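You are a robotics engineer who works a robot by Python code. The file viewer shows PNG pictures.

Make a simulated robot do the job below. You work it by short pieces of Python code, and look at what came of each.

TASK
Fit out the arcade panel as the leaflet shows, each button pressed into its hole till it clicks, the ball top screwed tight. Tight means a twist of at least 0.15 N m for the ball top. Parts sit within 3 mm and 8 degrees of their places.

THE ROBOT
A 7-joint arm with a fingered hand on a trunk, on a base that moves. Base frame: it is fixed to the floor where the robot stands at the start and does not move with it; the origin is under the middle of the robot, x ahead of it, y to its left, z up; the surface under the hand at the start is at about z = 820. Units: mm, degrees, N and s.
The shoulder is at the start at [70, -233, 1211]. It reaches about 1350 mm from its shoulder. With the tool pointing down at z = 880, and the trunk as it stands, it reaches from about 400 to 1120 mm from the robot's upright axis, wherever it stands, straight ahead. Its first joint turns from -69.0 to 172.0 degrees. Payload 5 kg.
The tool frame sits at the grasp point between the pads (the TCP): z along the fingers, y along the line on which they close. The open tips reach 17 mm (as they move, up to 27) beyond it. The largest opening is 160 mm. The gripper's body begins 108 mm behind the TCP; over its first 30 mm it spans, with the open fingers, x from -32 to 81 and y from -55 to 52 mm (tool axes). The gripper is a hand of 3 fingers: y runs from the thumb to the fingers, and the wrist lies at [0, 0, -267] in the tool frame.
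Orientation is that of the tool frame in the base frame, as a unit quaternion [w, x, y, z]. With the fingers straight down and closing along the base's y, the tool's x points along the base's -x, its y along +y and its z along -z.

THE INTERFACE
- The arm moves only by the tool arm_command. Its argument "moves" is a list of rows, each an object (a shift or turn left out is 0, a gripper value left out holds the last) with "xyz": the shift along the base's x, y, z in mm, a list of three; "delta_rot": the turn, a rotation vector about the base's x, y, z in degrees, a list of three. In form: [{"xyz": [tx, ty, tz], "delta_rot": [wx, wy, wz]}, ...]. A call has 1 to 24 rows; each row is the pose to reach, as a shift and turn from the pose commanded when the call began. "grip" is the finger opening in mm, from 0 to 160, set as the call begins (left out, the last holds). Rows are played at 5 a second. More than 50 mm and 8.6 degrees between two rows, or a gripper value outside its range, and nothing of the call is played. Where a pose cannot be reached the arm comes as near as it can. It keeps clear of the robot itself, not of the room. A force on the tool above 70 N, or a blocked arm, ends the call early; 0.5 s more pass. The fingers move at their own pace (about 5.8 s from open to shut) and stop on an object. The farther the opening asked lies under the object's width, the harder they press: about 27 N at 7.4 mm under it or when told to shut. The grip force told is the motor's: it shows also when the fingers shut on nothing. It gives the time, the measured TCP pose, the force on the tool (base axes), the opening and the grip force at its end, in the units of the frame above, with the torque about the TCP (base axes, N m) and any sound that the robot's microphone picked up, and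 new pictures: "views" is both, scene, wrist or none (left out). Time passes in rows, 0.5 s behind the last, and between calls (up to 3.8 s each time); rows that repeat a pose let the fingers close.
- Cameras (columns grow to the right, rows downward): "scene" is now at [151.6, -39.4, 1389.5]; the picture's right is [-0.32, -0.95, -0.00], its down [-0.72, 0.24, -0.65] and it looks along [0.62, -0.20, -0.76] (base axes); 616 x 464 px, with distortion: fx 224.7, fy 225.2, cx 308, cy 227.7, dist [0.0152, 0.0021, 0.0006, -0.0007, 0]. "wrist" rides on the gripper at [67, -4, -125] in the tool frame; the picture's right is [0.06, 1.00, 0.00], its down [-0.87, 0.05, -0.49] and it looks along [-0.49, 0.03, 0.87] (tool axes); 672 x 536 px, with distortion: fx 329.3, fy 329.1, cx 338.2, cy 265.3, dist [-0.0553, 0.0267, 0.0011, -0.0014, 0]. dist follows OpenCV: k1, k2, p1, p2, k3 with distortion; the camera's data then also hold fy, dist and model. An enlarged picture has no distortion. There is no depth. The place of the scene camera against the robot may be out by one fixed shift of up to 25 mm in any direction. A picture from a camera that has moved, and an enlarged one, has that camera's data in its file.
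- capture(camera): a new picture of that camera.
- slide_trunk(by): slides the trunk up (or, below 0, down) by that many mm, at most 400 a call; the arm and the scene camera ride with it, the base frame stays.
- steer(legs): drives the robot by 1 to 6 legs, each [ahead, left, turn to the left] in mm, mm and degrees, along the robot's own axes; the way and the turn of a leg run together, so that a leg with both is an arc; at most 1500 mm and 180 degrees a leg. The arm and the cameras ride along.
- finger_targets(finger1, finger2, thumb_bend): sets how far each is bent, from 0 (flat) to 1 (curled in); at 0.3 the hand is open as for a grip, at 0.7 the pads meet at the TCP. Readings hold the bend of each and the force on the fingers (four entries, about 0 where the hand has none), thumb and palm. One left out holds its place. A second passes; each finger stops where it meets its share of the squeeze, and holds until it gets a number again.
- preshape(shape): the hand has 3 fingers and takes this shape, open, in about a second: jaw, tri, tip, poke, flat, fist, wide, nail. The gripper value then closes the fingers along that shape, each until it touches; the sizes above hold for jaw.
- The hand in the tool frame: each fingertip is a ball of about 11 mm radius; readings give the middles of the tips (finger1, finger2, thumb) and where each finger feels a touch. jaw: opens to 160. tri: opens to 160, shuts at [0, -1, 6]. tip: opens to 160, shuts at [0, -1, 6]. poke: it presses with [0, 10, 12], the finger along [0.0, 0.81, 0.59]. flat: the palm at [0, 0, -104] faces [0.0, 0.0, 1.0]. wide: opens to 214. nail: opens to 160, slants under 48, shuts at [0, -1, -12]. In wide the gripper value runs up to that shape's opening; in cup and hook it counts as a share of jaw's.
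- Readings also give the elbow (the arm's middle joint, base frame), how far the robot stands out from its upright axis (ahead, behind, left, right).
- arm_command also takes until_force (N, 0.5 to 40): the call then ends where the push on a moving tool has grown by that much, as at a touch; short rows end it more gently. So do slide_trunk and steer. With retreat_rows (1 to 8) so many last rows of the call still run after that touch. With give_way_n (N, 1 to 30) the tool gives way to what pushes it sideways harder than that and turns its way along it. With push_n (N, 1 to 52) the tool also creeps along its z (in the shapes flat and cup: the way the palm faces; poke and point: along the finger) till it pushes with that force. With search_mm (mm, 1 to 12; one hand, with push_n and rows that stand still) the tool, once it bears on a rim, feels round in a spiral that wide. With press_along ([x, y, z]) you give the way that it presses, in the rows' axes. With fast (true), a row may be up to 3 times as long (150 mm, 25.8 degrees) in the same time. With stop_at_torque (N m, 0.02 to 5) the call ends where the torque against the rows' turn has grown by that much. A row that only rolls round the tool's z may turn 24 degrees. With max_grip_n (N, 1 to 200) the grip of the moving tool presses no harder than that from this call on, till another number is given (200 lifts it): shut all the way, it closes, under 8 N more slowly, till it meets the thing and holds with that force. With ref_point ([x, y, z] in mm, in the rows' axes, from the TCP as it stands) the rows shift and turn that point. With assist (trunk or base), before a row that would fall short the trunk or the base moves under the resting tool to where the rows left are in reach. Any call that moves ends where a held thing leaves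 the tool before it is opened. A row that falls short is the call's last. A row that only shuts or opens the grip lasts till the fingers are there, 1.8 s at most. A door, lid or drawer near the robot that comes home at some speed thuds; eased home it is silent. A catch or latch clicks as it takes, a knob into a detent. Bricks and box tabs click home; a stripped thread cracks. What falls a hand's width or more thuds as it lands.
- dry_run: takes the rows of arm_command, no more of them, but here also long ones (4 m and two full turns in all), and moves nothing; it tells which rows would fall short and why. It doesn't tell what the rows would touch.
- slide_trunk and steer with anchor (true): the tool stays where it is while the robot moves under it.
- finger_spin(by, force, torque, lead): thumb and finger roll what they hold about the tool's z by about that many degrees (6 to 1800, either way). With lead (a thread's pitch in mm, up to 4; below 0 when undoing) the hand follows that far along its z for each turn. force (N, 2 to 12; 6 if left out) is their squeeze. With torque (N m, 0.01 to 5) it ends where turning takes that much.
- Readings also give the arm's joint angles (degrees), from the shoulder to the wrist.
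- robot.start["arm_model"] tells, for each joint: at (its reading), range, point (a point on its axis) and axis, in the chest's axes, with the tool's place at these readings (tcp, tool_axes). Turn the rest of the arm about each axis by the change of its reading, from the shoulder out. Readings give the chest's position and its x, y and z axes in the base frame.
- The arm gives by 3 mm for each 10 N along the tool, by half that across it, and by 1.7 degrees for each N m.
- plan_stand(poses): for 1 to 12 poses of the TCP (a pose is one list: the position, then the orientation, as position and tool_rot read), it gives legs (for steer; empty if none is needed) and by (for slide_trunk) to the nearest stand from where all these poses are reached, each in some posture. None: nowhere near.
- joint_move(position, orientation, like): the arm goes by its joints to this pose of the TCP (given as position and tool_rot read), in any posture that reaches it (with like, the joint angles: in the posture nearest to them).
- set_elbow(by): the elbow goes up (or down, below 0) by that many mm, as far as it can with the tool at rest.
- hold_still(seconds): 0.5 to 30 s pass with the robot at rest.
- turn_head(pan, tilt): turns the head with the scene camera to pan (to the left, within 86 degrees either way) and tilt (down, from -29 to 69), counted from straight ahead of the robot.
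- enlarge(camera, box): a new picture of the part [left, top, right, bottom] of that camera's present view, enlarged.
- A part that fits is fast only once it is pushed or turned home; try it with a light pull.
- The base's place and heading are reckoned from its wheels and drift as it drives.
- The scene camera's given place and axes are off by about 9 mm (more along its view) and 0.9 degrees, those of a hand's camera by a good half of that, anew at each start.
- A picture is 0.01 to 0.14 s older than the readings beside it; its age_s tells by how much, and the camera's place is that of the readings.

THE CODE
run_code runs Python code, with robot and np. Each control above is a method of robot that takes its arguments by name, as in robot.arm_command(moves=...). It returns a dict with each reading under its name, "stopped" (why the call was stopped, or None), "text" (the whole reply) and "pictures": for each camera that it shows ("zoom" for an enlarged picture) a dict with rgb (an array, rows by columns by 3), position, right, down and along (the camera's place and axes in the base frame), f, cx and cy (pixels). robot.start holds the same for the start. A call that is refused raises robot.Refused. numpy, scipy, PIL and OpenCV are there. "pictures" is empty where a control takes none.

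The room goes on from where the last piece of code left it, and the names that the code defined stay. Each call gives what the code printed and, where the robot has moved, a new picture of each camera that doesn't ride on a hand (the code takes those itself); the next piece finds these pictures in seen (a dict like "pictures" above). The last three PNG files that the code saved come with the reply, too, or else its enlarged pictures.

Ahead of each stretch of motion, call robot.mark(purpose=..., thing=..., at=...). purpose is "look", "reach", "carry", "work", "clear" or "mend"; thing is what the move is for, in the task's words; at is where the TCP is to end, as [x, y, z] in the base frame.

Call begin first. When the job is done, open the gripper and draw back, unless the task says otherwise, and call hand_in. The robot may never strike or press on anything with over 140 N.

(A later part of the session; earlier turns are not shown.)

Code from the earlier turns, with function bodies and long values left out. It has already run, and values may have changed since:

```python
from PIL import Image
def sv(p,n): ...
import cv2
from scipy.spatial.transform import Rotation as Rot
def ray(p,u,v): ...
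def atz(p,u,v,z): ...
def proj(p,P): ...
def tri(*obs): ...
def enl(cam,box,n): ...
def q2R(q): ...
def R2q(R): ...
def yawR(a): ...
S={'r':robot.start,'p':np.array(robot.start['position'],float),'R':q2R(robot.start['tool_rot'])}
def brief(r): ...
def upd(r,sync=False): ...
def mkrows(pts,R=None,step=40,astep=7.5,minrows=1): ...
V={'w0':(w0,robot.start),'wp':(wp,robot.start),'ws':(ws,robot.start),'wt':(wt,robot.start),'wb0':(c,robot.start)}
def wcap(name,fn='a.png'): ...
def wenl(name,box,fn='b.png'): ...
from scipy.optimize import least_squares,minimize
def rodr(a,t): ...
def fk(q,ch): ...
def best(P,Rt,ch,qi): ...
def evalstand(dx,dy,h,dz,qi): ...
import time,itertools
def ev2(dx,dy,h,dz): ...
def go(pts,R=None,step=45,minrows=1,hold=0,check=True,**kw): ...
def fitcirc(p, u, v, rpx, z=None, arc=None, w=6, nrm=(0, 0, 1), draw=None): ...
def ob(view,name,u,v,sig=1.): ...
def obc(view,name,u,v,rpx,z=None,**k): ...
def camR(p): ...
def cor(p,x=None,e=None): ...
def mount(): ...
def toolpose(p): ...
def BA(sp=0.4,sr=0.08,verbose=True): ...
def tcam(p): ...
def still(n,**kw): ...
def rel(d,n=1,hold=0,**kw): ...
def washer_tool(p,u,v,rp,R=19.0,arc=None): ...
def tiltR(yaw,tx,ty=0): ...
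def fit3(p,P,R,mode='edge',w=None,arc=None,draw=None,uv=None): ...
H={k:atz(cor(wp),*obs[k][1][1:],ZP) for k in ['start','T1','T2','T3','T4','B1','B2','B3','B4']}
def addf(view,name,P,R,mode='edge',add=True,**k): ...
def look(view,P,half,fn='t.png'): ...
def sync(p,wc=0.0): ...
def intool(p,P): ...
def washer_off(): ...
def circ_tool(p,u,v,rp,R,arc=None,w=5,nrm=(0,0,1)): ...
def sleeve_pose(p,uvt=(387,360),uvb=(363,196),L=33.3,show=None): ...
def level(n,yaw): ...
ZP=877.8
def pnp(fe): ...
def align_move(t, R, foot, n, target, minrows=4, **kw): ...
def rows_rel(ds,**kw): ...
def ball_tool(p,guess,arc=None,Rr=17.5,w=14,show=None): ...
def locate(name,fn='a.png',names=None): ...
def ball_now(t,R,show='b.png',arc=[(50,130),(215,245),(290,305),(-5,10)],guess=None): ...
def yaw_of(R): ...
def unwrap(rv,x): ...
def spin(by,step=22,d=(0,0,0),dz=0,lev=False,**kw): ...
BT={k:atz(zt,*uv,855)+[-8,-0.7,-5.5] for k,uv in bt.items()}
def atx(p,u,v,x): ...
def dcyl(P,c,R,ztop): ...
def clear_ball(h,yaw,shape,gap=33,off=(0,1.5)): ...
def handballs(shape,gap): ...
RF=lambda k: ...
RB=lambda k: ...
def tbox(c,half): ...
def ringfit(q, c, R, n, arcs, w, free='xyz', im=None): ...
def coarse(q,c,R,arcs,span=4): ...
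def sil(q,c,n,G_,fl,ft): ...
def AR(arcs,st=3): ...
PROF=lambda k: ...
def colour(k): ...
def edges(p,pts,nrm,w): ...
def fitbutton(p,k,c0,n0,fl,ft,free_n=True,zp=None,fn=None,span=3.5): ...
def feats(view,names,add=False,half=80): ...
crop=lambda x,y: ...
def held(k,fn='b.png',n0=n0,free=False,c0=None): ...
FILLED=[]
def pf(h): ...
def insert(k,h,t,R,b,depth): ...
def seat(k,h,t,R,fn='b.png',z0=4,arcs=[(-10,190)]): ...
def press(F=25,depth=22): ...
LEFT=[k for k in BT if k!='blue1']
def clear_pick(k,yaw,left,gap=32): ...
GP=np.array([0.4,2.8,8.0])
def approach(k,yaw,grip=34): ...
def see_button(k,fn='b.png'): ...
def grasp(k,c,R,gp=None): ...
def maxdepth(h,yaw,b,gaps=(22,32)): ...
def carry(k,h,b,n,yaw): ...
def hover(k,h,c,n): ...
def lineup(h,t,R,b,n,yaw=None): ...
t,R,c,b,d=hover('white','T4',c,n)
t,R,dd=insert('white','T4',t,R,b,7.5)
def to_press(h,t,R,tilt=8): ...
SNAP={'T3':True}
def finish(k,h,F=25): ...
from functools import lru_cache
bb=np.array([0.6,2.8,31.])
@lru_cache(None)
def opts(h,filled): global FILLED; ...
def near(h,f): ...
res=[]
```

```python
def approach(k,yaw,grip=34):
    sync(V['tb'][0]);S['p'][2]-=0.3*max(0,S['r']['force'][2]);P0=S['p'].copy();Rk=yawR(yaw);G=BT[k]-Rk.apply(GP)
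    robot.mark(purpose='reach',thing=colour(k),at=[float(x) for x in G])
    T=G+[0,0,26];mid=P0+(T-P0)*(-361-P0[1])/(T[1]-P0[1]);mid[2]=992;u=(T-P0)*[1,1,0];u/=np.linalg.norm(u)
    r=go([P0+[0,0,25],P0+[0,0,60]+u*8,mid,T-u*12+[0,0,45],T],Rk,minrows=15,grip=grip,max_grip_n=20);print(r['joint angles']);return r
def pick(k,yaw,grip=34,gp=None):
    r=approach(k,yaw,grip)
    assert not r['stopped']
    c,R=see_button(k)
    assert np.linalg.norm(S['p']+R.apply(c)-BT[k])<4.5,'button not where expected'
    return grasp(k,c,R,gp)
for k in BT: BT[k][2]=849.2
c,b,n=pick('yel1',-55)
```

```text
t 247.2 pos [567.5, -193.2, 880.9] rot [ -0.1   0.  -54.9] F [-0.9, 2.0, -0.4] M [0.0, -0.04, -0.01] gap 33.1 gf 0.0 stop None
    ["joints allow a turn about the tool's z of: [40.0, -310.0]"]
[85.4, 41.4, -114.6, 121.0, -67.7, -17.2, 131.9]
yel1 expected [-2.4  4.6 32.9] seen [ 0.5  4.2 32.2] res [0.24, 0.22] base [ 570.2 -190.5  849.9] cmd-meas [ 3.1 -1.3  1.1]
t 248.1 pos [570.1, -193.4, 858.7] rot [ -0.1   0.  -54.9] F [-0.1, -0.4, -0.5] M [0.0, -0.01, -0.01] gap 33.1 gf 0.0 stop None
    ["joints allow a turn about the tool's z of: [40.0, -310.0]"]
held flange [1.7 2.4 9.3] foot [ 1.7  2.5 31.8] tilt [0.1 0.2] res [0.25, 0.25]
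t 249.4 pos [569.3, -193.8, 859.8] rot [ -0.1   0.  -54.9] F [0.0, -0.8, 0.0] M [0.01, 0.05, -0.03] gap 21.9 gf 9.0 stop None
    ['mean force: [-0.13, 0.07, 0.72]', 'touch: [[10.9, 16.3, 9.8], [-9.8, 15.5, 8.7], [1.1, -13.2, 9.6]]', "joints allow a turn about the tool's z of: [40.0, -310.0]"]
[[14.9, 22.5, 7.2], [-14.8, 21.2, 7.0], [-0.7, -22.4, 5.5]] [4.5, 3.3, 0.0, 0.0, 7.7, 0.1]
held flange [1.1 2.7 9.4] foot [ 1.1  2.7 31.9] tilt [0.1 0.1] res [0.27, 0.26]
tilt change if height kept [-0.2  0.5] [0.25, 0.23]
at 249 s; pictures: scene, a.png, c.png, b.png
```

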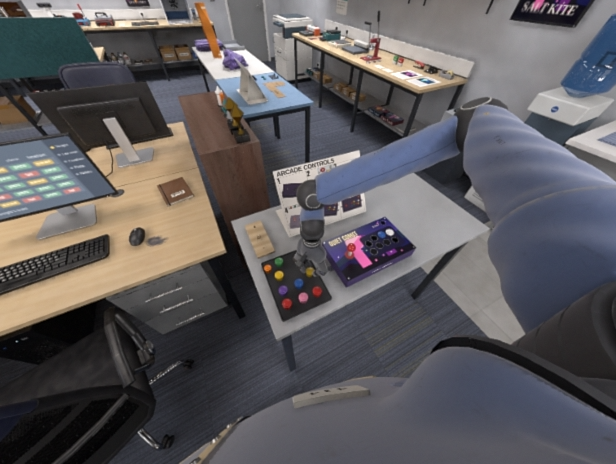

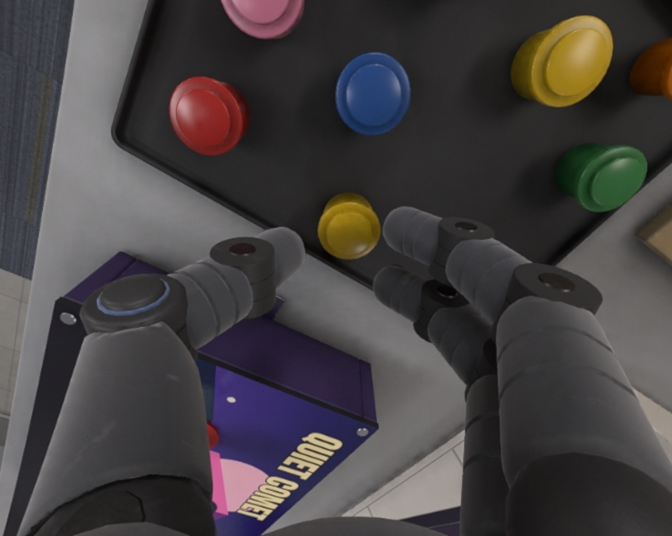

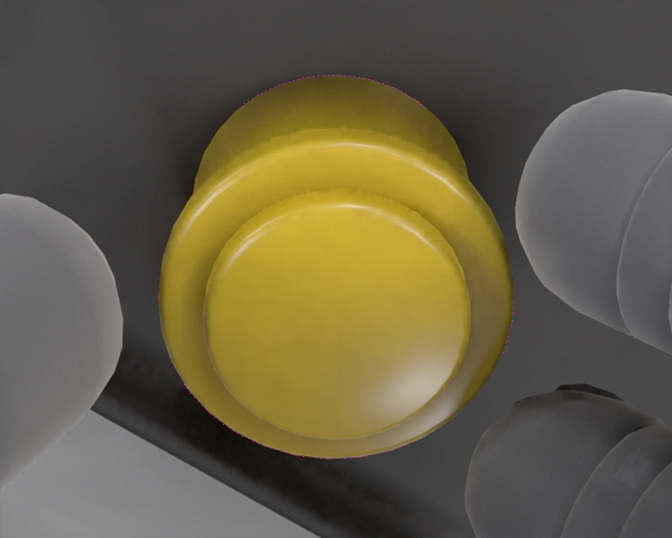

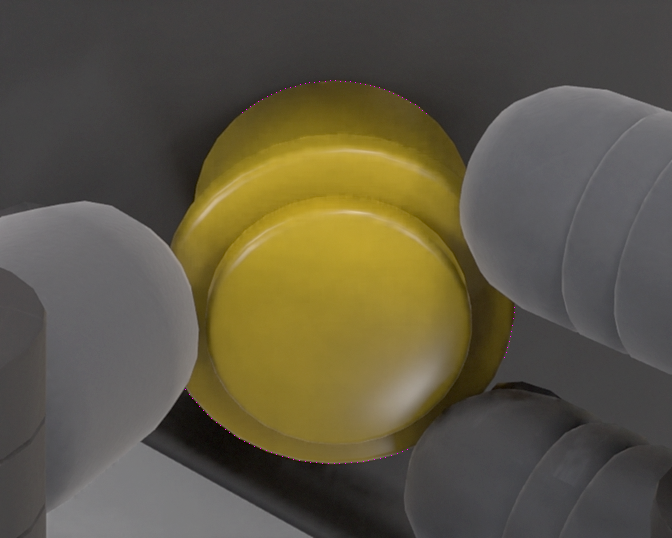

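```python
def insert(k,h,t,R,b,depth):
    d=H[h]-(t+R.apply(b));S['p']=t.copy();z0=min(d[2],0)
    zs=[z0*0.4,z0*0.8]+list(np.linspace(z0-1,d[2]-depth,int(np.ceil(depth/3))+1))
    r=rows_rel([[d[0],d[1],z] for z in zs],until_force=4);print(r['finger forces'])
    t,R,e=locate('h3',names=pf(h));p=wenl('tb',tbox(GP+[0,0,12],66),'b.png');dd=t+R.apply(b)-H[h];print('foot-hole',np.round(dd,2).tolist());return t,R,dd
def place(k,h,yaw,c,b,n):
    r=carry(k,h,b,n,yaw);assert not r['stopped']
    t,R,c2,b2,d=hover(k,h,c,n);Image.open('b.png').save('c.png')
    assert np.linalg.norm(c2-c)<1.2 and np.hypot(*d[:2])<4,'check'
    return insert(k,h,t,R,b2,min(9.5,maxdepth(h,yaw,b2)))+(c2,b2)
t,R,dd,c,b=place('yel1','T2',-50,c,b,n)
```

```text
t 253.1 pos [618.9, -502.1, 917.7] rot [ -0.2   0.  -50.2] F [0.3, 0.0, 0.3] M [0.02, 0.02, 0.04] gap 21.8 gf 4.9 stop None
    ['touch: [[10.4, 16.6, 9.4], [-9.5, 15.0, 8.8], [-0.7, -13.8, 10.0]]', "joints allow a turn about the tool's z of: [80.0, -260.0]"]
[92.9, 67.8, -117.1, 109.6, -66.8, -7.3, 90.3] [4.7, 3.1, 0.0, 0.0, 6.9, 0.0]
feats ['start', 'T1', 'B1', 'B2', 'd1', 'd3', 'd4', 'd5']
pnp [0.33, 1.19, 0.38, 0.04, 0.08, 0.03] rms 0.65 tool [618.62, -501.29, 917.51] [-0.14, 0.24, -50.11]
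held flange [0.8 2.7 9.9] foot [ 0.8  2.7 32.4] tilt [0.1 0.2] res [0.22, 0.27]
foot-hole [1.44, 1.89, 7.28] axis [-0.2  0.1]
t 253.8 pos [617.0, -504.5, 911.0] rot [ -0.1  -0.1 -50.1] F [-0.4, -0.3, 0.5] M [0.0, 0.0, 0.02] gap 15.0 gf 0.1 stop stopped in row 3: the held thing left the tool; the commanded pose is now the measured one
    ['touch: [-, -, [2.0, -10.3, 13.0]]', "joints allow a turn about the tool's z of: [80.0, -260.0]", 'stopped in row 3: the held thing left the tool; the commanded pose is now the measured one']
[0.0, 0.0, 0.0, 0.0, 0.4, 0.0]
feats ['start', 'T1', 'B1', 'B2', 'B3', 'd1', 'd3', 'd4', 'd5']
pnp [0.55, 0.09, 0.06, 0.0, 0.01, 0.06] rms 0.61 tool [616.6, -504.57, 911.64] [-0.1, -0.15, -50.09]
foot-hole [-0.39, -1.46, 1.41]
at 254 s; pictures: scene, c.png, a.png, b.png
```

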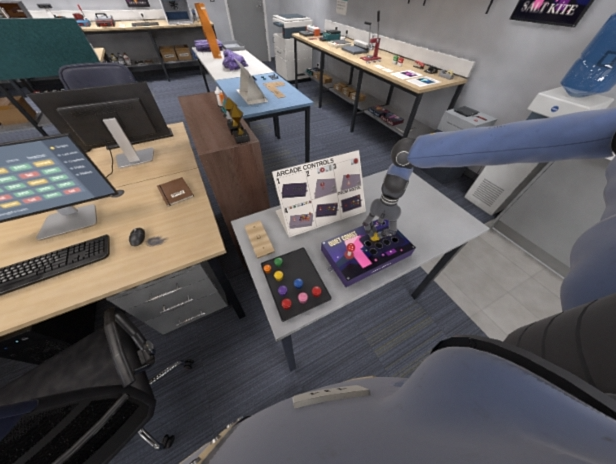

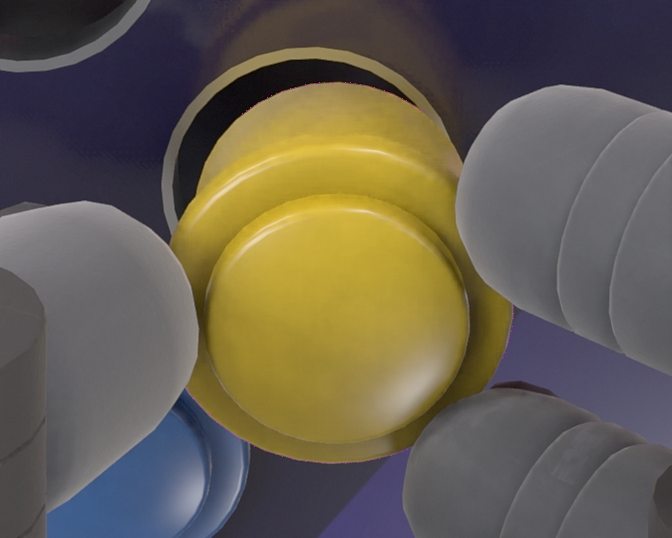

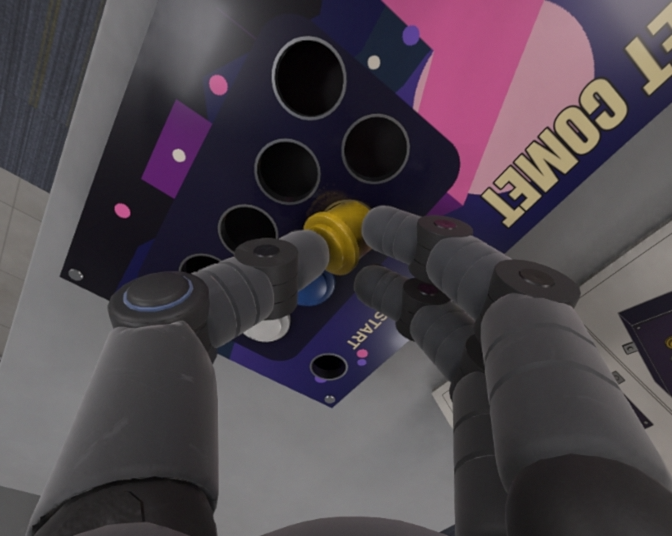

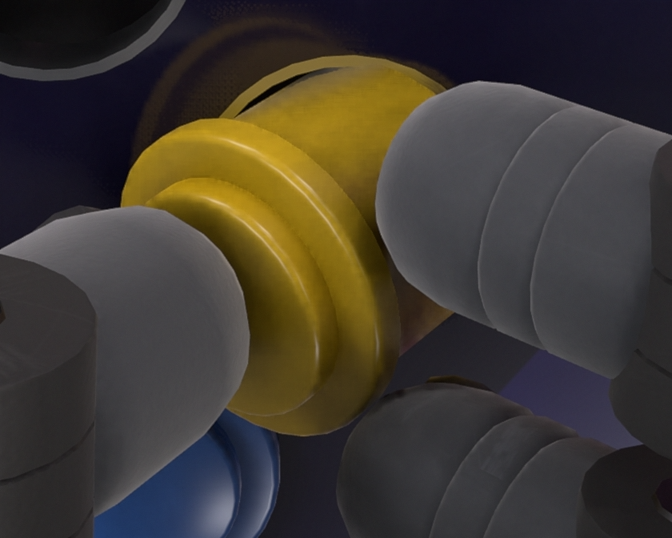

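```python
p=V['tb'][0];q=tcam(p)
def circ3(c,n,r_,h,m=120):
    e1=np.cross(n,[1,0,0.]);e1/=np.linalg.norm(e1);e2=np.cross(n,e1);a=np.linspace(0,2*np.pi,m);return c+h*n+r_*(np.cos(a)[:,None]*e1+np.sin(a)[:,None]*e2)
grp=[((16.55,2.7),[(215,118),(255,127),(300,156),(350,208),(385,270),(399,330)]),((16.4,-.4),[(122,200),(132,163),(340,428),(305,436),(262,425)]),((12.3,-1),[(190,178),(250,196),(300,246),(334,320)]),((12.1,-4),[(148,202),(262,415),(232,408)])]
Nn=lambda x:np.r_[x[3:5],1]/np.linalg.norm(np.r_[x[3:5],1])
def rs(x): return np.concatenate([np.linalg.norm(proj(q,circ3(x[:3],Nn(x),*g,m=900))[None]-np.array(P)[:,None],axis=2).min(1) for g,P in grp])
s=least_squares(rs,[0,-6,20,0,1.1],loss='soft_l1',diff_step=None);x=s.x;print(x,np.abs(s.fun).mean())
cT,nT=x[:3],Nn(x);print('tilt',np.degrees(np.arccos(nT[2])),nT*100,'hole in tool',R.inv().apply(H['T2']-t),'foot',cT+22.5*nT,S['r']['fingertips'])
im=p['rgb'].copy()
for g in [(16.55,2.7),(16.4,-.4),(12.3,-1),(12.1,-4),(14.56,22.5)]:
    C=circ3(cT,nT,*g);print(g,'lowest',C[C[:,2].argmax()],'highest',C[C[:,2].argmin()])
    for u in proj(q,C): cv2.circle(im,(int(round(u[0])),int(round(u[1]))),0,(255,0,255),-1)
Image.fromarray(im).save('a.png')
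sc=seen['scene'];uv=proj(sc,H['T2']+[8,0,18])[0];enl('scene',[int(uv[0]-18),int(uv[1]-16),int(uv[0]+14),int(uv[1]+10)],'b.png');
```

```text
[-1.4 -6.1 18.1  0.2  0.8] 1.3149638259190923
tilt 40.35472206621905 [17.8 62.2 76.2] hole in tool [ 1.7  4.  33.9] foot [ 2.6  7.9 35.2] [[15.2, 19.0, 6.2], [-14.6, 17.3, 6.2], [0.1, -17.4, 4.1]]
(16.55, 2.7) lowest [ -4.8 -16.4  30.9] highest [2.5 7.8 9.4]
(16.4, -0.4) lowest [ -5.3 -18.2  28.4] highest [1.9 5.7 7.2]
(12.3, -1) lowest [ -4.5 -15.6  25.3] highest [0.9 2.3 9.4]
(12.1, -4) lowest [ -4.9 -17.3  22.9] highest [0.4 0.3 7.2]
(14.56, 22.5) lowest [-0.8 -2.6 44.7] highest [ 5.6 18.6 25.8]
at 254 s; pictures: a.png, b.png
```

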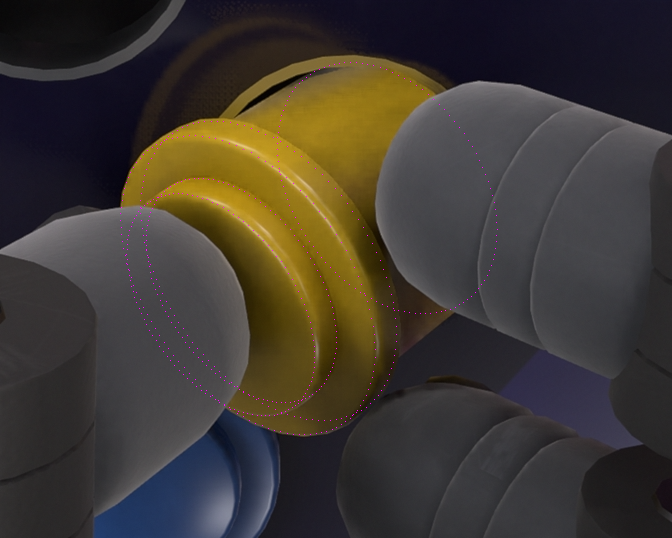

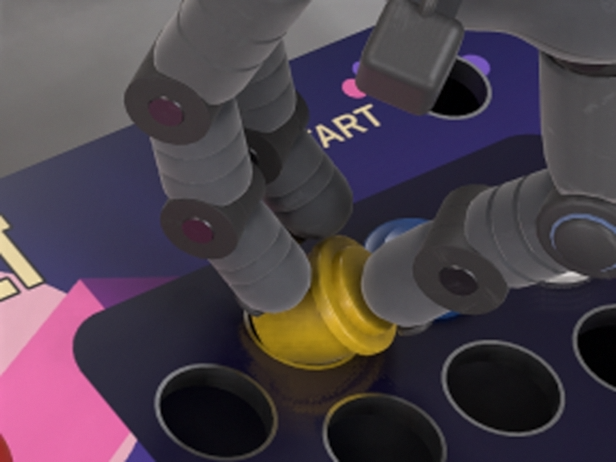

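```python
robot.mark(purpose='mend',thing='yellow button',at=[float(x) for x in t+[0,0,16]])
cW=t+R.apply(cT);nW=R.apply(nT);S['p']=t.copy();S['R']=R
r=go([t+R.apply([0.5,2.5,-4]),t+R.apply([1,7,-16])],minrows=4,grip=24,max_grip_n=20)
t,R,e=locate('h3',names=pf('T2'));p=wenl('tb',tbox(R.inv().apply(H['T2']+[0,0,10]-t),62),'b.png');print(r['fingertips'])
```

```text
t 255.3 pos [621.6, -499.4, 926.7] rot [ -0.1  -0.1 -50.1] F [0.4, 0.0, -0.3] M [-0.01, -0.02, 0.03] gap 24.6 gf 0.1 stop None
    ["joints allow a turn about the tool's z of: [80.0, -260.0]"]
feats ['start', 'T1', 'B1', 'B2', 'B3', 'd1', 'd3', 'd4', 'd5']
pnp [-0.63, -0.0, -0.95, 0.02, 0.03, 0.12] rms 0.57 tool [621.69, -499.39, 927.56] [-0.06, -0.14, -50.11]
[[14.9, 21.4, 6.0], [-14.4, 21.9, 6.7], [0.1, -23.7, 4.2]]
at 255 s; pictures: scene, a.png, b.png
```

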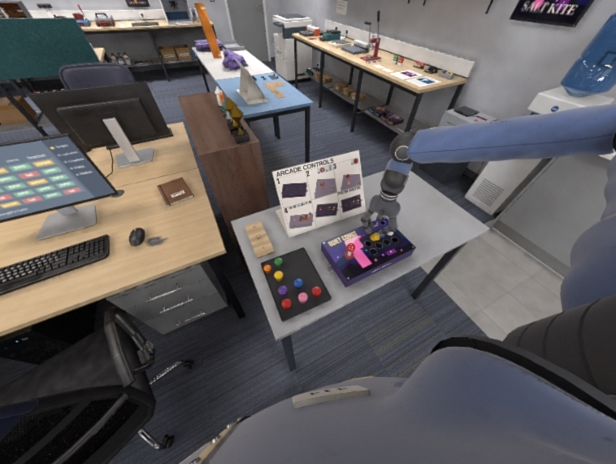

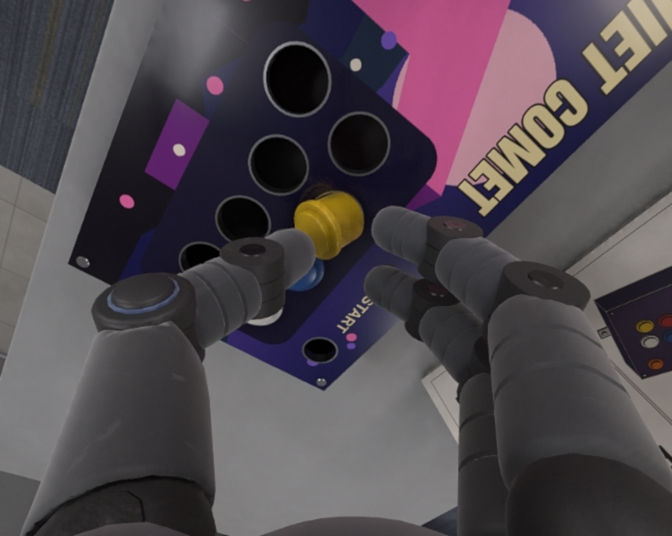

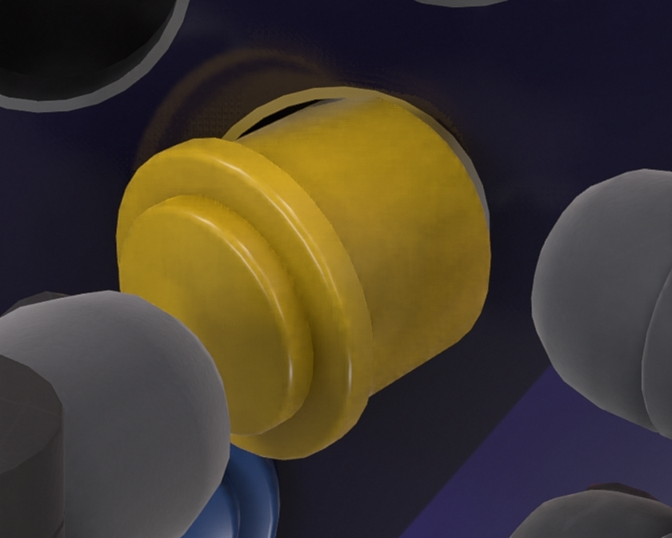

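```python
p=V['tb'][0];q=tcam(p)
grp=[((16.55,2.7),[(225,140),(270,161),(320,216),(355,280),(371,345)]),((16.4,-.4),[(118,230),(128,185),(160,151),(330,446),(290,458),(250,453)]),((12.3,-1),[(195,196),(250,221),(290,275),(313,350)]),((12.1,-4),[(122,250),(140,216),(250,435)]),((14.56,22.5),[(420,117),(462,166),(485,220),(491,262),(485,305)])]
n1=R.inv().apply(nW);s=least_squares(rs,np.r_[R.inv().apply(cW-t),n1[:2]/n1[2]],loss='soft_l1');x=s.x
cW=t+R.apply(x[:3]);nW=R.apply(Nn(x));fw=nW*[1,1,0];fw/=np.linalg.norm(fw);lat=np.cross([0,0,1],fw)
F_=lambda P:np.array([(P-H['T2'])@fw,(P-H['T2'])@lat,P[2]-ZP])
print(np.abs(s.fun).mean(),'tilt',np.degrees(np.arccos(-nW[2])),'c',F_(cW),'foot',F_(cW+22.5*nW))
C=circ3(cW,nW,16.4,-.4);hi=F_(C[C[:,2].argmax()]);print('flange high edge',hi)
yw=np.degrees(np.arctan2(-fw[0],fw[1]));print(yw)
Rt=yawR(yw);NL=np.array([0.4,-26.8,18.6]);W_=lambda f,u:H['T2']+f*fw+hi[1]*lat+[0,0,u]-Rt.apply(NL)
S['p']=t.copy();S['R']=R
r=go([(t+W_(hi[0]-1.5,hi[2]+3))/2+[0,0,2],W_(hi[0]-1.5,hi[2]+3)],Rt,minrows=4)
t,R,e=locate('h3',names=pf('T2'));print('nail',F_(t+R.apply(NL)));p=wenl('tb',tbox(R.inv().apply(H['T2']+[0,0,15]-t),66),'b.png')
```

```text
1.2390550916271668 tilt 43.91215396102943 c [-10.3   0.8  17.4] foot [5.3 0.8 1.2]
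flange high edge [ 1.2  0.6 29. ]
-36.79621594942322
t 256.4 pos [633.4, -479.6, 928.7] rot [ -0.1   0.3 -36.8] F [0.7, 0.0, -0.6] M [0.0, -0.02, 0.01] gap 24.6 gf 0.0 stop None
    ["joints allow a turn about the tool's z of: [90.0, -250.0]"]
feats ['start', 'T1', 'B1', 'B2', 'B3', 'B4', 'd1', 'd3', 'd4', 'd5']
pnp [-1.41, 1.15, -0.55, 0.06, 0.09, -0.1] rms 0.54 tool [634.05, -479.4, 928.82] [0.07, 0.22, -36.98]
nail [-0.4  1.  32.4]
at 256 s; pictures: scene, a.png, b.png
```

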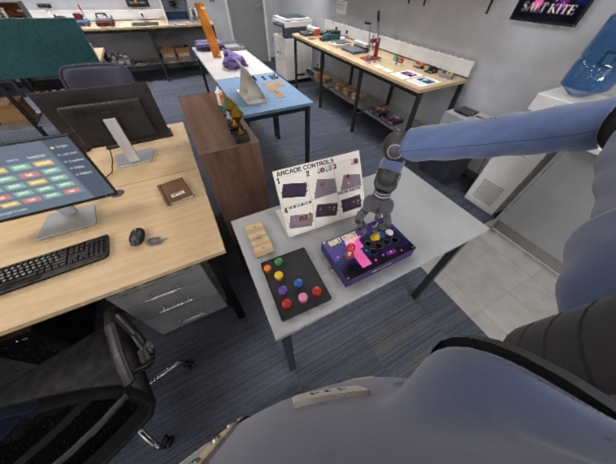

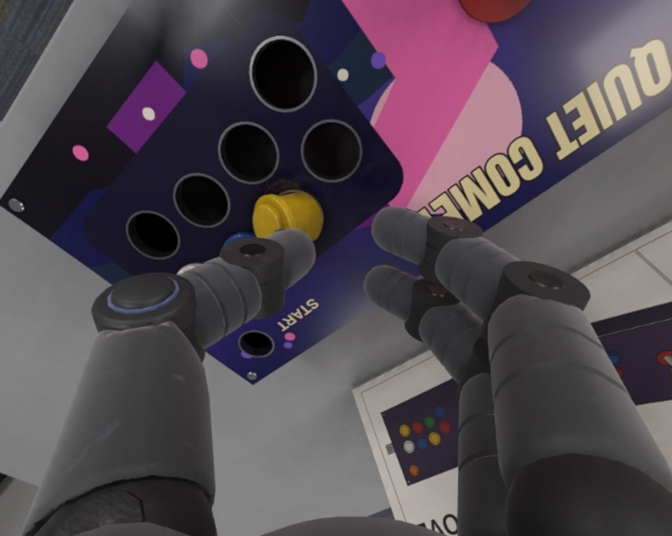

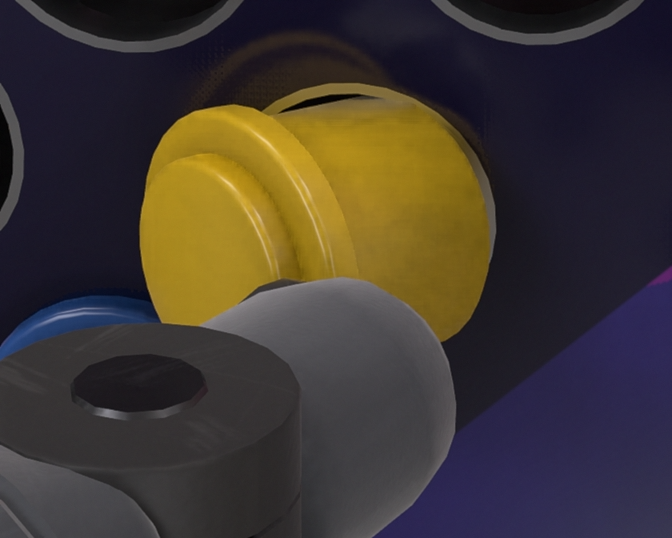

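```python
S['p']=t.copy()
r=rows_rel([fw*0.5+[0,0,-z] for z in (2,3.5,5,6.5,8)],until_force=2);print(r['finger forces'])
r=rows_rel([fw*f+[0,0,-0.25*f] for f in (0,0.7,1.8,3,4.2,5.4,6.6,7.8,9,10)],push_n=2.5);print(r['finger forces'])
t,R,e=locate('h3',names=pf('T2'));print('nail',F_(t+R.apply(NL)));p=wenl('tb',tbox(R.inv().apply(H['T2']+[0,0,10]-t),66),'b.png')
sc=robot.capture(camera='scene')['pictures']['scene'];uv=proj(sc,H['T2']+[8,0,18])[0];enl('scene',[int(uv[0]-18),int(uv[1]-16),int(uv[0]+14),int(uv[1]+10)],'c.png');
```

```text
t 258.1 pos [635.0, -478.7, 922.1] rot [  0.1   0.2 -37.1] F [-1.0, 0.2, 0.4] M [-0.03, 0.01, -0.02] gap 25.5 gf 0.1 stop stopped in row 5: the force on the tool changed by as much as was asked; the commanded pose now lies on the row's line, as far along as the tool got
    ['touch: [-, -, [-5.1, -26.9, 18.1]]', "joints allow a turn about the tool's z of: [90.0, -250.0]", "stopped in row 5: the force on the tool changed by as much as was asked; the commanded pose now lies on the row's line, as far along as the tool got"]
[0.0, 0.0, 0.0, 0.0, 0.6, 0.0]
t 260.6 pos [640.8, -470.5, 921.1] rot [  0.1   0.2 -37.1] F [-0.6, 0.6, 0.7] M [-0.02, -0.03, -0.04] gap 23.0 gf 0.1 stop None
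    ["joints allow a turn about the tool's z of: [90.0, -250.0]"]
[0.0, 0.0, 0.0, 0.0, 0.0, 0.0]
feats ['start', 'T1', 'B1', 'B2', 'B3', 'B4', 'd1', 'd3', 'd4', 'd5']
pnp [1.05, -0.25, -0.36, -0.01, 0.05, 0.02] rms 0.57 tool [641.52, -470.18, 920.62] [0.04, 0.18, -36.95]
nail [11.4  0.5 24.2]
at 261 s; pictures: scene, a.png, b.png, c.png
```

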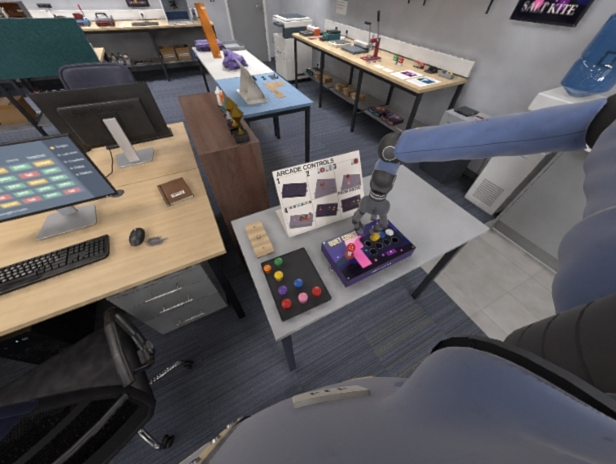

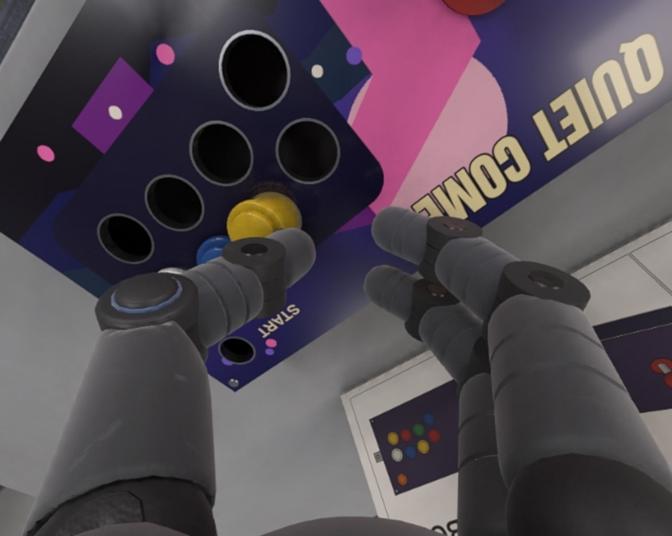

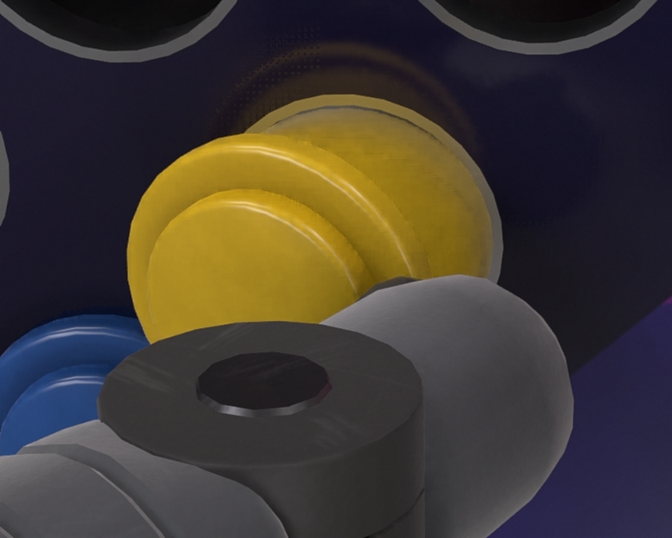

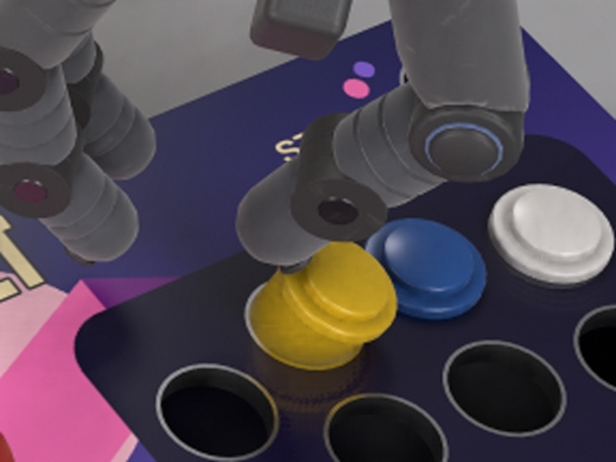

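```python
p=V['tb'][0];q=tcam(p)
grp=[((16.55,2.7),[(250,134),(310,146),(365,180),(405,222),(428,268)]),((16.4,-.4),[(128,250),(140,200),(175,158),(135,310)]),((12.3,-1),[(245,189),(300,204),(345,240),(372,282)]),((12.1,-4),[(148,280),(160,236),(158,330)])]
n1=R.inv().apply(nW*[.5,.5,1]);s=least_squares(rs,np.r_[R.inv().apply(cW-t),n1[:2]/n1[2]],loss='soft_l1');x=s.x
cW=t+R.apply(x[:3]);nW=R.apply(Nn(x))
print(np.abs(s.fun).mean(),'tilt',np.degrees(np.arccos(-nW[2])),'dir',np.degrees(np.arctan2(nW@lat,nW@fw)),'c',F_(cW),'foot',F_(cW+22.5*nW))
for g in [(16.4,-.4),(12.1,-4),(14.56,22.5)]:
    C=circ3(cW,nW,*g);print(g,F_(C[C[:,2].argmax()]))
print(S['r']['fingertips'])
```

```text
0.893564566178085 tilt 15.523978646089814 dir 12.282032748107353 c [-5.3 -0.3 17. ] foot [ 0.6  0.9 -4.7]
(16.4, -0.4) [10.   3.3 21.8]
(12.1, -4) [ 5.   2.1 24.1]
(14.56, 22.5) [14.2  4.2 -0.8]
[[14.9, 21.4, 6.0], [-14.4, 21.9, 6.7], [0.1, -23.7, 4.2]]
at 261 s; pictures: none, as the robot has not moved
```

```python
S['p']=t.copy();n0_=F_(t+R.apply(NL))
r=rows_rel([(f-n0_[0])*fw+(1.5-n0_[1])*lat+[0,0,u-n0_[2]] for f,u in [(8.5,23.6),(8.6,21.8),(9.8,19.8),(11,17.3),(12,14.7),(12.8,12)]],until_force=5);print(r['finger forces'])
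t,R,e=locate('h3',names=pf('T2'));print('nail',F_(t+R.apply(NL)));p=wenl('tb',tbox(R.inv().apply(H['T2']+[0,0,10]-t),66),'b.png')
sc=robot.capture(camera='scene')['pictures']['scene'];uv=proj(sc,H['T2']+[8,0,18])[0];enl('scene',[int(uv[0]-18),int(uv[1]-16),int(uv[0]+14),int(uv[1]+10)],'c.png');
```

```text
t 262.3 pos [640.3, -468.8, 909.1] rot [  0.1   0.2 -37.1] F [0.7, 0.2, -0.1] M [0.02, 0.01, -0.02] gap 24.5 gf 0.1 stop None
    ["joints allow a turn about the tool's z of: [90.0, -250.0]"]
[0.1, 0.1, 0.0, 0.0, 0.0, 0.1]
feats ['start', 'T1', 'B1', 'B2', 'B3', 'B4', 'd1', 'd3', 'd4', 'd5']
pnp [0.05, 0.51, -0.52, 0.06, 0.04, 0.02] rms 0.64 tool [641.3, -468.63, 908.94] [0.05, 0.2, -36.98]
nail [12.6  1.6 12.6]
at 262 s; pictures: scene, a.png, b.png, c.png
```

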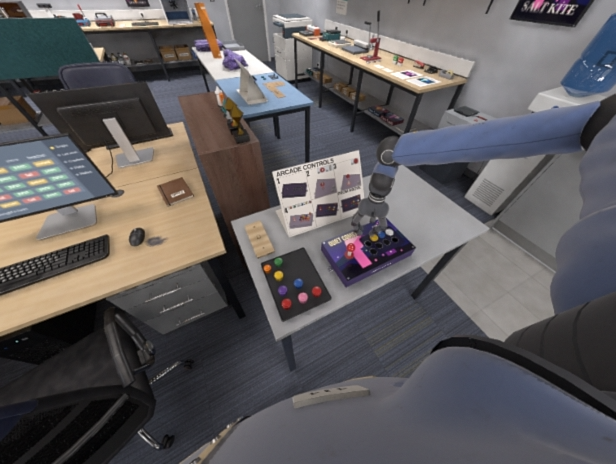

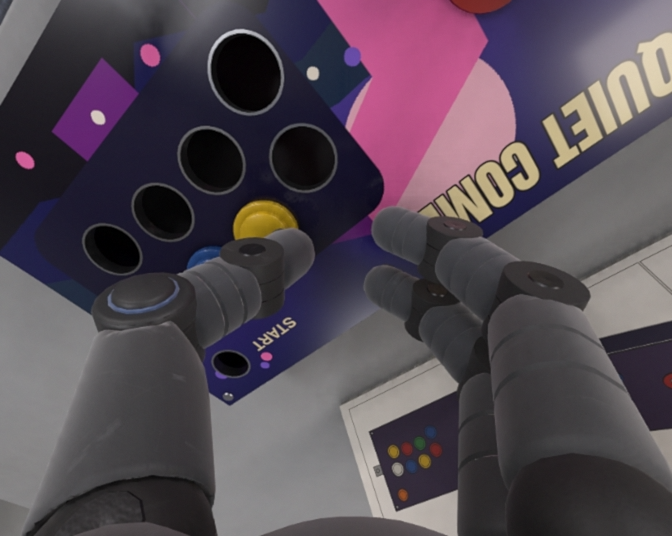

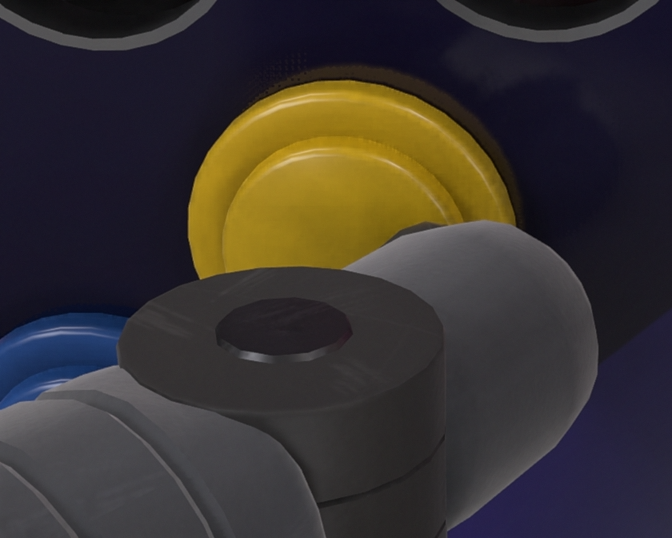

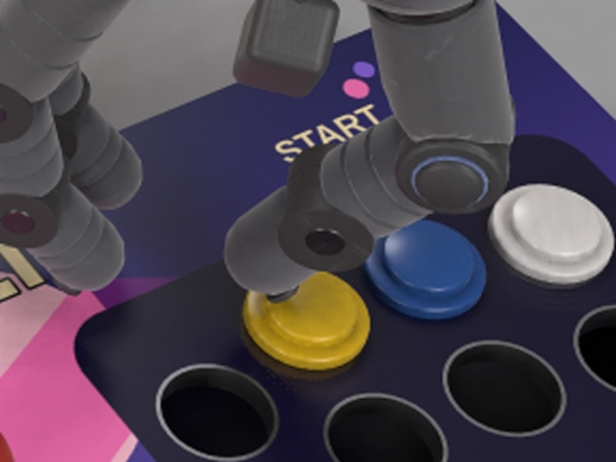

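```python
robot.mark(purpose='work',thing='yellow button',at=[float(x) for x in H['T2']+[0,0,8]-tiltR(-37,8).apply([0,-27,18.9])])
to_press('T2',t,R);r=press(25,25)
t,R,e=locate('h4',names=pf('T2'));print('nail',t+R.apply([0,r['fingertips'][2][1]-3,18.9])-H['T2']);wenl('tb',[215,180,350,300],'b.png')
SNAP['T2']='snap' in r['text']
if SNAP['T2']: FILLED.append('T2');LEFT.remove('yel1')
print(SNAP)
```

```text
t 263.6 pos [634.0, -479.5, 915.4] rot [  7.4  -2.6 -37.1] F [1.0, 0.2, 0.5] M [-0.02, 0.01, -0.01] gap 23.9 gf 0.1 stop None
    ["joints allow a turn about the tool's z of: [100.0, -250.0]"]
t 265.8 pos [635.6, -481.1, 907.4] rot [  6.7  -2.7 -37. ] F [-0.4, 1.6, 9.2] M [-0.15, 0.18, -0.05] gap 23.0 gf 0.0 stop stopped in row 9: the force on the tool changed by as much as was asked; the commanded pose now lies on the row's line, as far along as the tool got
    ['touch: [-, -, [4.4, -26.5, 19.2]]', "joints allow a turn about the tool's z of: [100.0, -250.0]", 'heard: snap', "stopped in row 9: the force on the tool changed by as much as was asked; the commanded pose now lies on the row's line, as far along as the tool got"]
[0.1, 0.0, 0.1, 0.1, 8.2, 0.1] [[14.9, 21.4, 6.0], [-14.4, 21.9, 6.7], [-0.4, -24.2, 4.8]]
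feats ['start', 'T1', 'B1', 'B2', 'B3', 'B4', 'd1', 'd3', 'd4', 'd5']
pnp [0.54, -0.68, -0.54, 0.01, 0.05, 0.06] rms 0.68 tool [634.56, -480.6, 908.12] [6.75, -2.59, -36.9]
nail [1.2 0.4 8.2]
{'T3': True, 'T4': True, 'T2': True}
at 266 s; pictures: scene, a.png, b.png
```

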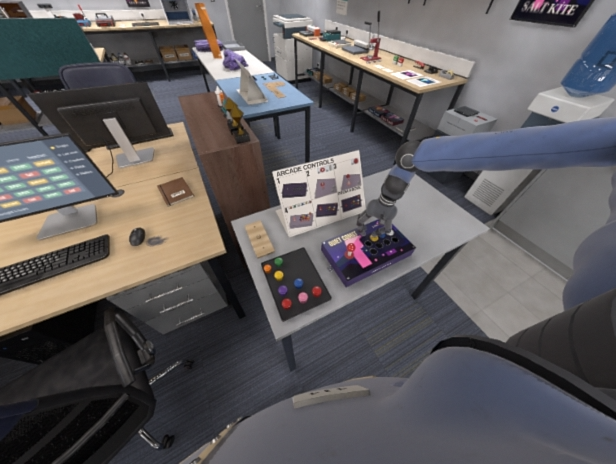

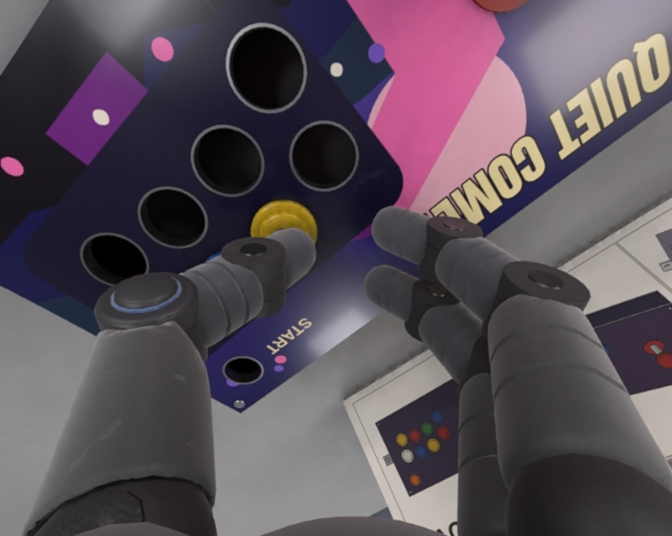

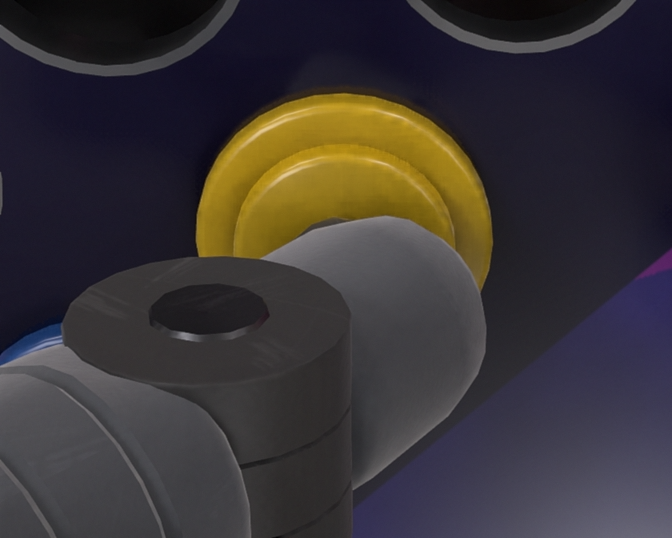

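```python
GP=np.array([0.4,2.8,5.5])
print({y:round(clear_pick('red1',y,LEFT)) for y in range(-75,-44,5)})
def grasp(k,c,R,gp=None):
    gp=GP if gp is None else gp
    B=S['p']+R.apply(c);S['R']=R;Rk=yawR(yaw_of(R));T=B-Rk.apply(gp);d=T-S['p']
    go([S['p']+d*[.85,.85,.45],T],Rk,minrows=3)
    nn=q2R(S['r']['tool_rot']).inv().apply([0,0,-1.]);c1,b1,_=held(k,'c.png',n0=nn,c0=gp)
    if not 3.8<c1[2]<7.2 or np.abs(c1-gp)[:2].max()>2.5:
        rel(Rk.apply(c1-gp));c1,b1,_=held(k,'c.png',n0=nn,c0=gp)
    r=still(1,grip=0,max_grip_n=9);print(r['fingertips'],r['finger forces'])
    c,b,n=held(k,n0=nn,c0=gp)
    c2,n2,res=fitbutton(V['tb'][0],k,c,nn,[(-6,14),(60,148)] if k!='orange' else [(68,135)],[(226,308)] if k!='orange' else [(226,290)],free_n=True,zp=c1[2],span=.4);print('tilt change if height kept',np.degrees(n2-nn)[:2],res)
    return c,b,n
c,b,n=pick('red1',-62)
```

```text
{-75: 13, -70: 13, -65: 11, -60: 9, -55: 7, -50: 5, -45: 3}
t 269.2 pos [482.4, -191.2, 879.5] rot [ -0.1   0.2 -62. ] F [-0.4, -0.5, -0.6] M [-0.03, -0.02, -0.02] gap 33.8 gf 0.0 stop None
    ["joints allow a turn about the tool's z of: [20.0, -320.0]"]
[81.8, 42.7, -114.1, 130.0, -70.5, -23.5, 146.6]
red1 expected [ 0.4  3.1 31. ] seen [ 1.   1.8 30.5] res [0.24, 0.23] base [ 483.7 -189.7  849.7] cmd-meas [0.3 0.2 0.5]
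t 270.2 pos [482.1, -191.7, 855.9] rot [  0.   -0.2 -61.8] F [-0.5, 0.5, -0.4] M [-0.02, -0.01, -0.01] gap 33.8 gf 0.1 stop None
    ["joints allow a turn about the tool's z of: [30.0, -320.0]"]
held flange [1.2 2.2 6.2] foot [ 1.3  2.2 28.7] tilt [ 0.2 -0.1] res [0.25, 0.24]
t 271.3 pos [481.9, -191.7, 856.0] rot [  0.1  -0.1 -61.8] F [-0.8, -0.6, -0.1] M [0.02, -0.02, 0.03] gap 24.2 gf 6.4 stop None
    ['mean force: [-0.1, 0.0, 0.17]', 'touch: [[10.5, 16.1, 5.7], [-10.0, 15.4, 5.7], [0.6, -14.2, 5.6]]', "joints allow a turn about the tool's z of: [30.0, -320.0]"]
[[15.0, 23.0, 5.8], [-14.5, 22.3, 6.3], [-0.1, -23.2, 3.9]] [3.1, 2.6, 0.0, 0.1, 5.6, 0.0]
held flange [0.8 2.6 6.2] foot [ 0.9  2.6 28.7] tilt [ 0.2 -0.2] res [0.26, 0.47]
tilt change if height kept [-0.1 -0.6] [0.25, 0.23]
at 271 s; pictures: scene, a.png, c.png, b.png
```

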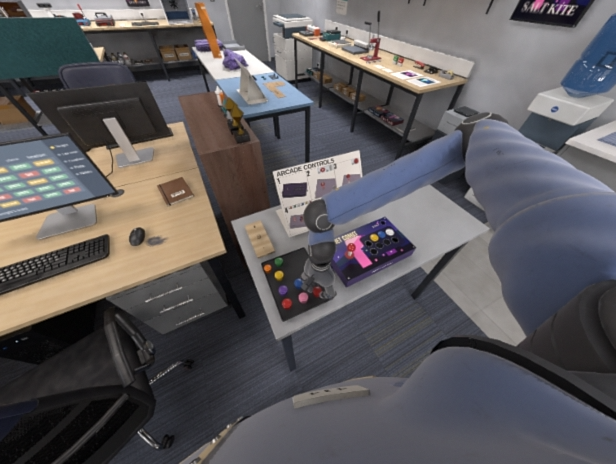

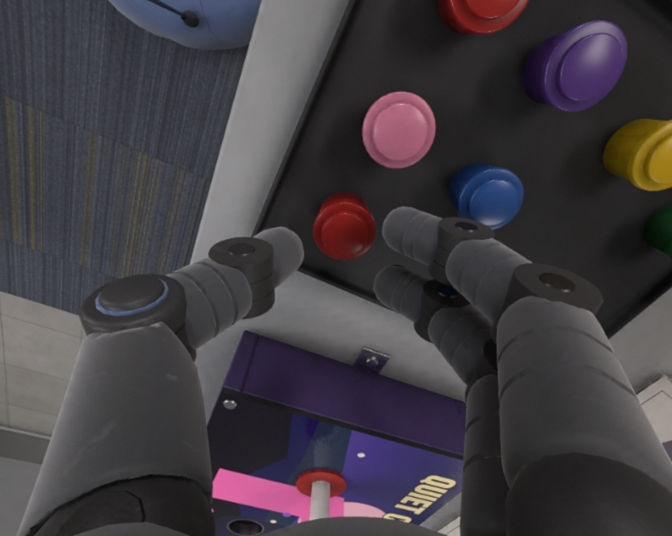

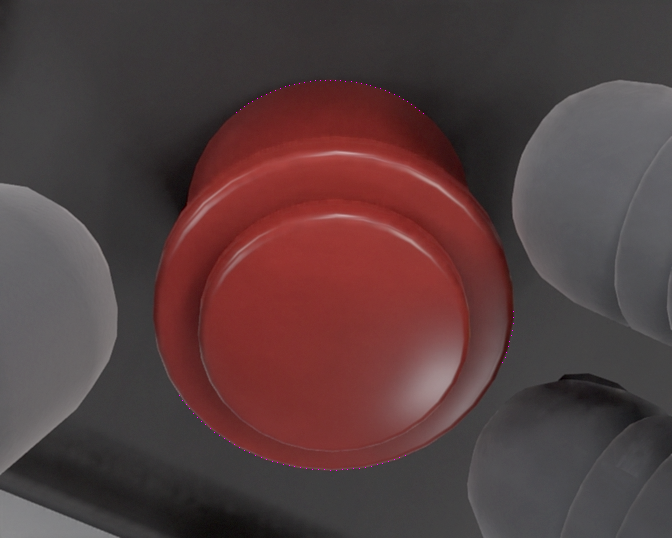

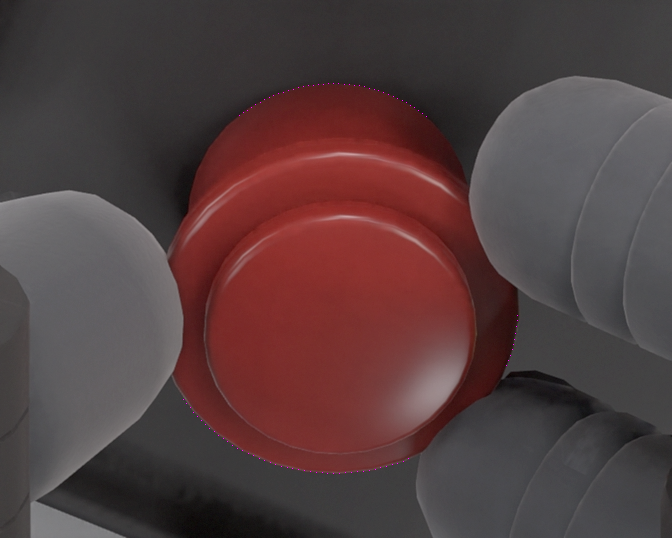

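```python
_go=go
def go(pts,R=None,step=45,minrows=1,**kw):
    rows,_,_=mkrows(pts,R,step,minrows=minrows);hb=np.vstack([handballs('jaw',34),[[0,3,18,19]]]);dmin=999
    X=np.array([[0,0,0,0,0,0]]+[r_['xyz']+r_['delta_rot'] for r_ in rows])
    for a in np.arange(0,len(rows)+.01,.25):
        x=np.array([np.interp(a,np.arange(len(X)),X[:,i]) for i in range(6)]);P=S['p']+x[:3]+(Rot.from_rotvec(x[3:],degrees=True)*S['R']).apply(hb[:,:3])
        dmin=min(dmin,(np.linalg.norm(P-[574,-362,927],axis=1)-17.5-hb[:,3]).min())
    if len(rows)>8: print('ball clearance',round(dmin))
    assert dmin>8,('too near the ball',dmin)
    return _go(pts,R,step,minrows=minrows,**kw)
t,R,dd,c,b=place('red1','T1',-50,c,b,n)
```

```text
ball clearance 19
t 275.0 pos [597.2, -465.4, 913.5] rot [  0.   -0.2 -49.6] F [-0.9, 0.2, 0.5] M [0.01, 0.04, 0.02] gap 23.7 gf 9.1 stop None
    ['touch: [[11.3, 15.9, 6.0], [-10.2, 14.7, 6.2], [0.1, -14.4, 6.6]]', "joints allow a turn about the tool's z of: [80.0, -270.0]"]
[91.7, 66.9, -116.8, 114.1, -66.5, -10.0, 94.8] [4.6, 3.6, 0.1, 0.0, 7.9, 0.0]
feats ['start', 'B1', 'd1', 'd2', 'd3', 'd4']
pnp [-1.99, -0.24, -0.33, -0.03, -0.03, -0.32] rms 0.64 tool [596.22, -464.7, 914.22] [-0.09, -0.22, -50.12]
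held flange [1.1 2.9 5.9] foot [ 1.2  2.8 28.4] tilt [ 0.2 -0.2] res [0.87, 0.14]
foot-hole [-1.63, 1.03, 8.06] axis [-0.1 -0.2]
t 276.8 pos [598.8, -467.1, 898.6] rot [  0.   -0.2 -49.8] F [-1.0, 0.8, 1.3] M [0.02, 0.03, -0.01] gap 24.6 gf 9.3 stop None
    ['touch: [[11.3, 16.6, 5.1], [-9.2, 15.4, 6.8], [0.5, -14.9, 5.4]]', "joints allow a turn about the tool's z of: [80.0, -270.0]"]
[5.7, 3.4, 0.0, 0.0, 9.2, 0.1]
feats ['start', 'B1', 'd1', 'd2', 'd3', 'd4']
pnp [-0.0, -0.52, 0.62, -0.02, 0.02, 0.03] rms 0.63 tool [598.36, -466.26, 898.68] [0.02, -0.18, -49.72]
foot-hole [0.49, -0.47, -7.48]
at 277 s; pictures: scene, c.png, a.png, b.png
```

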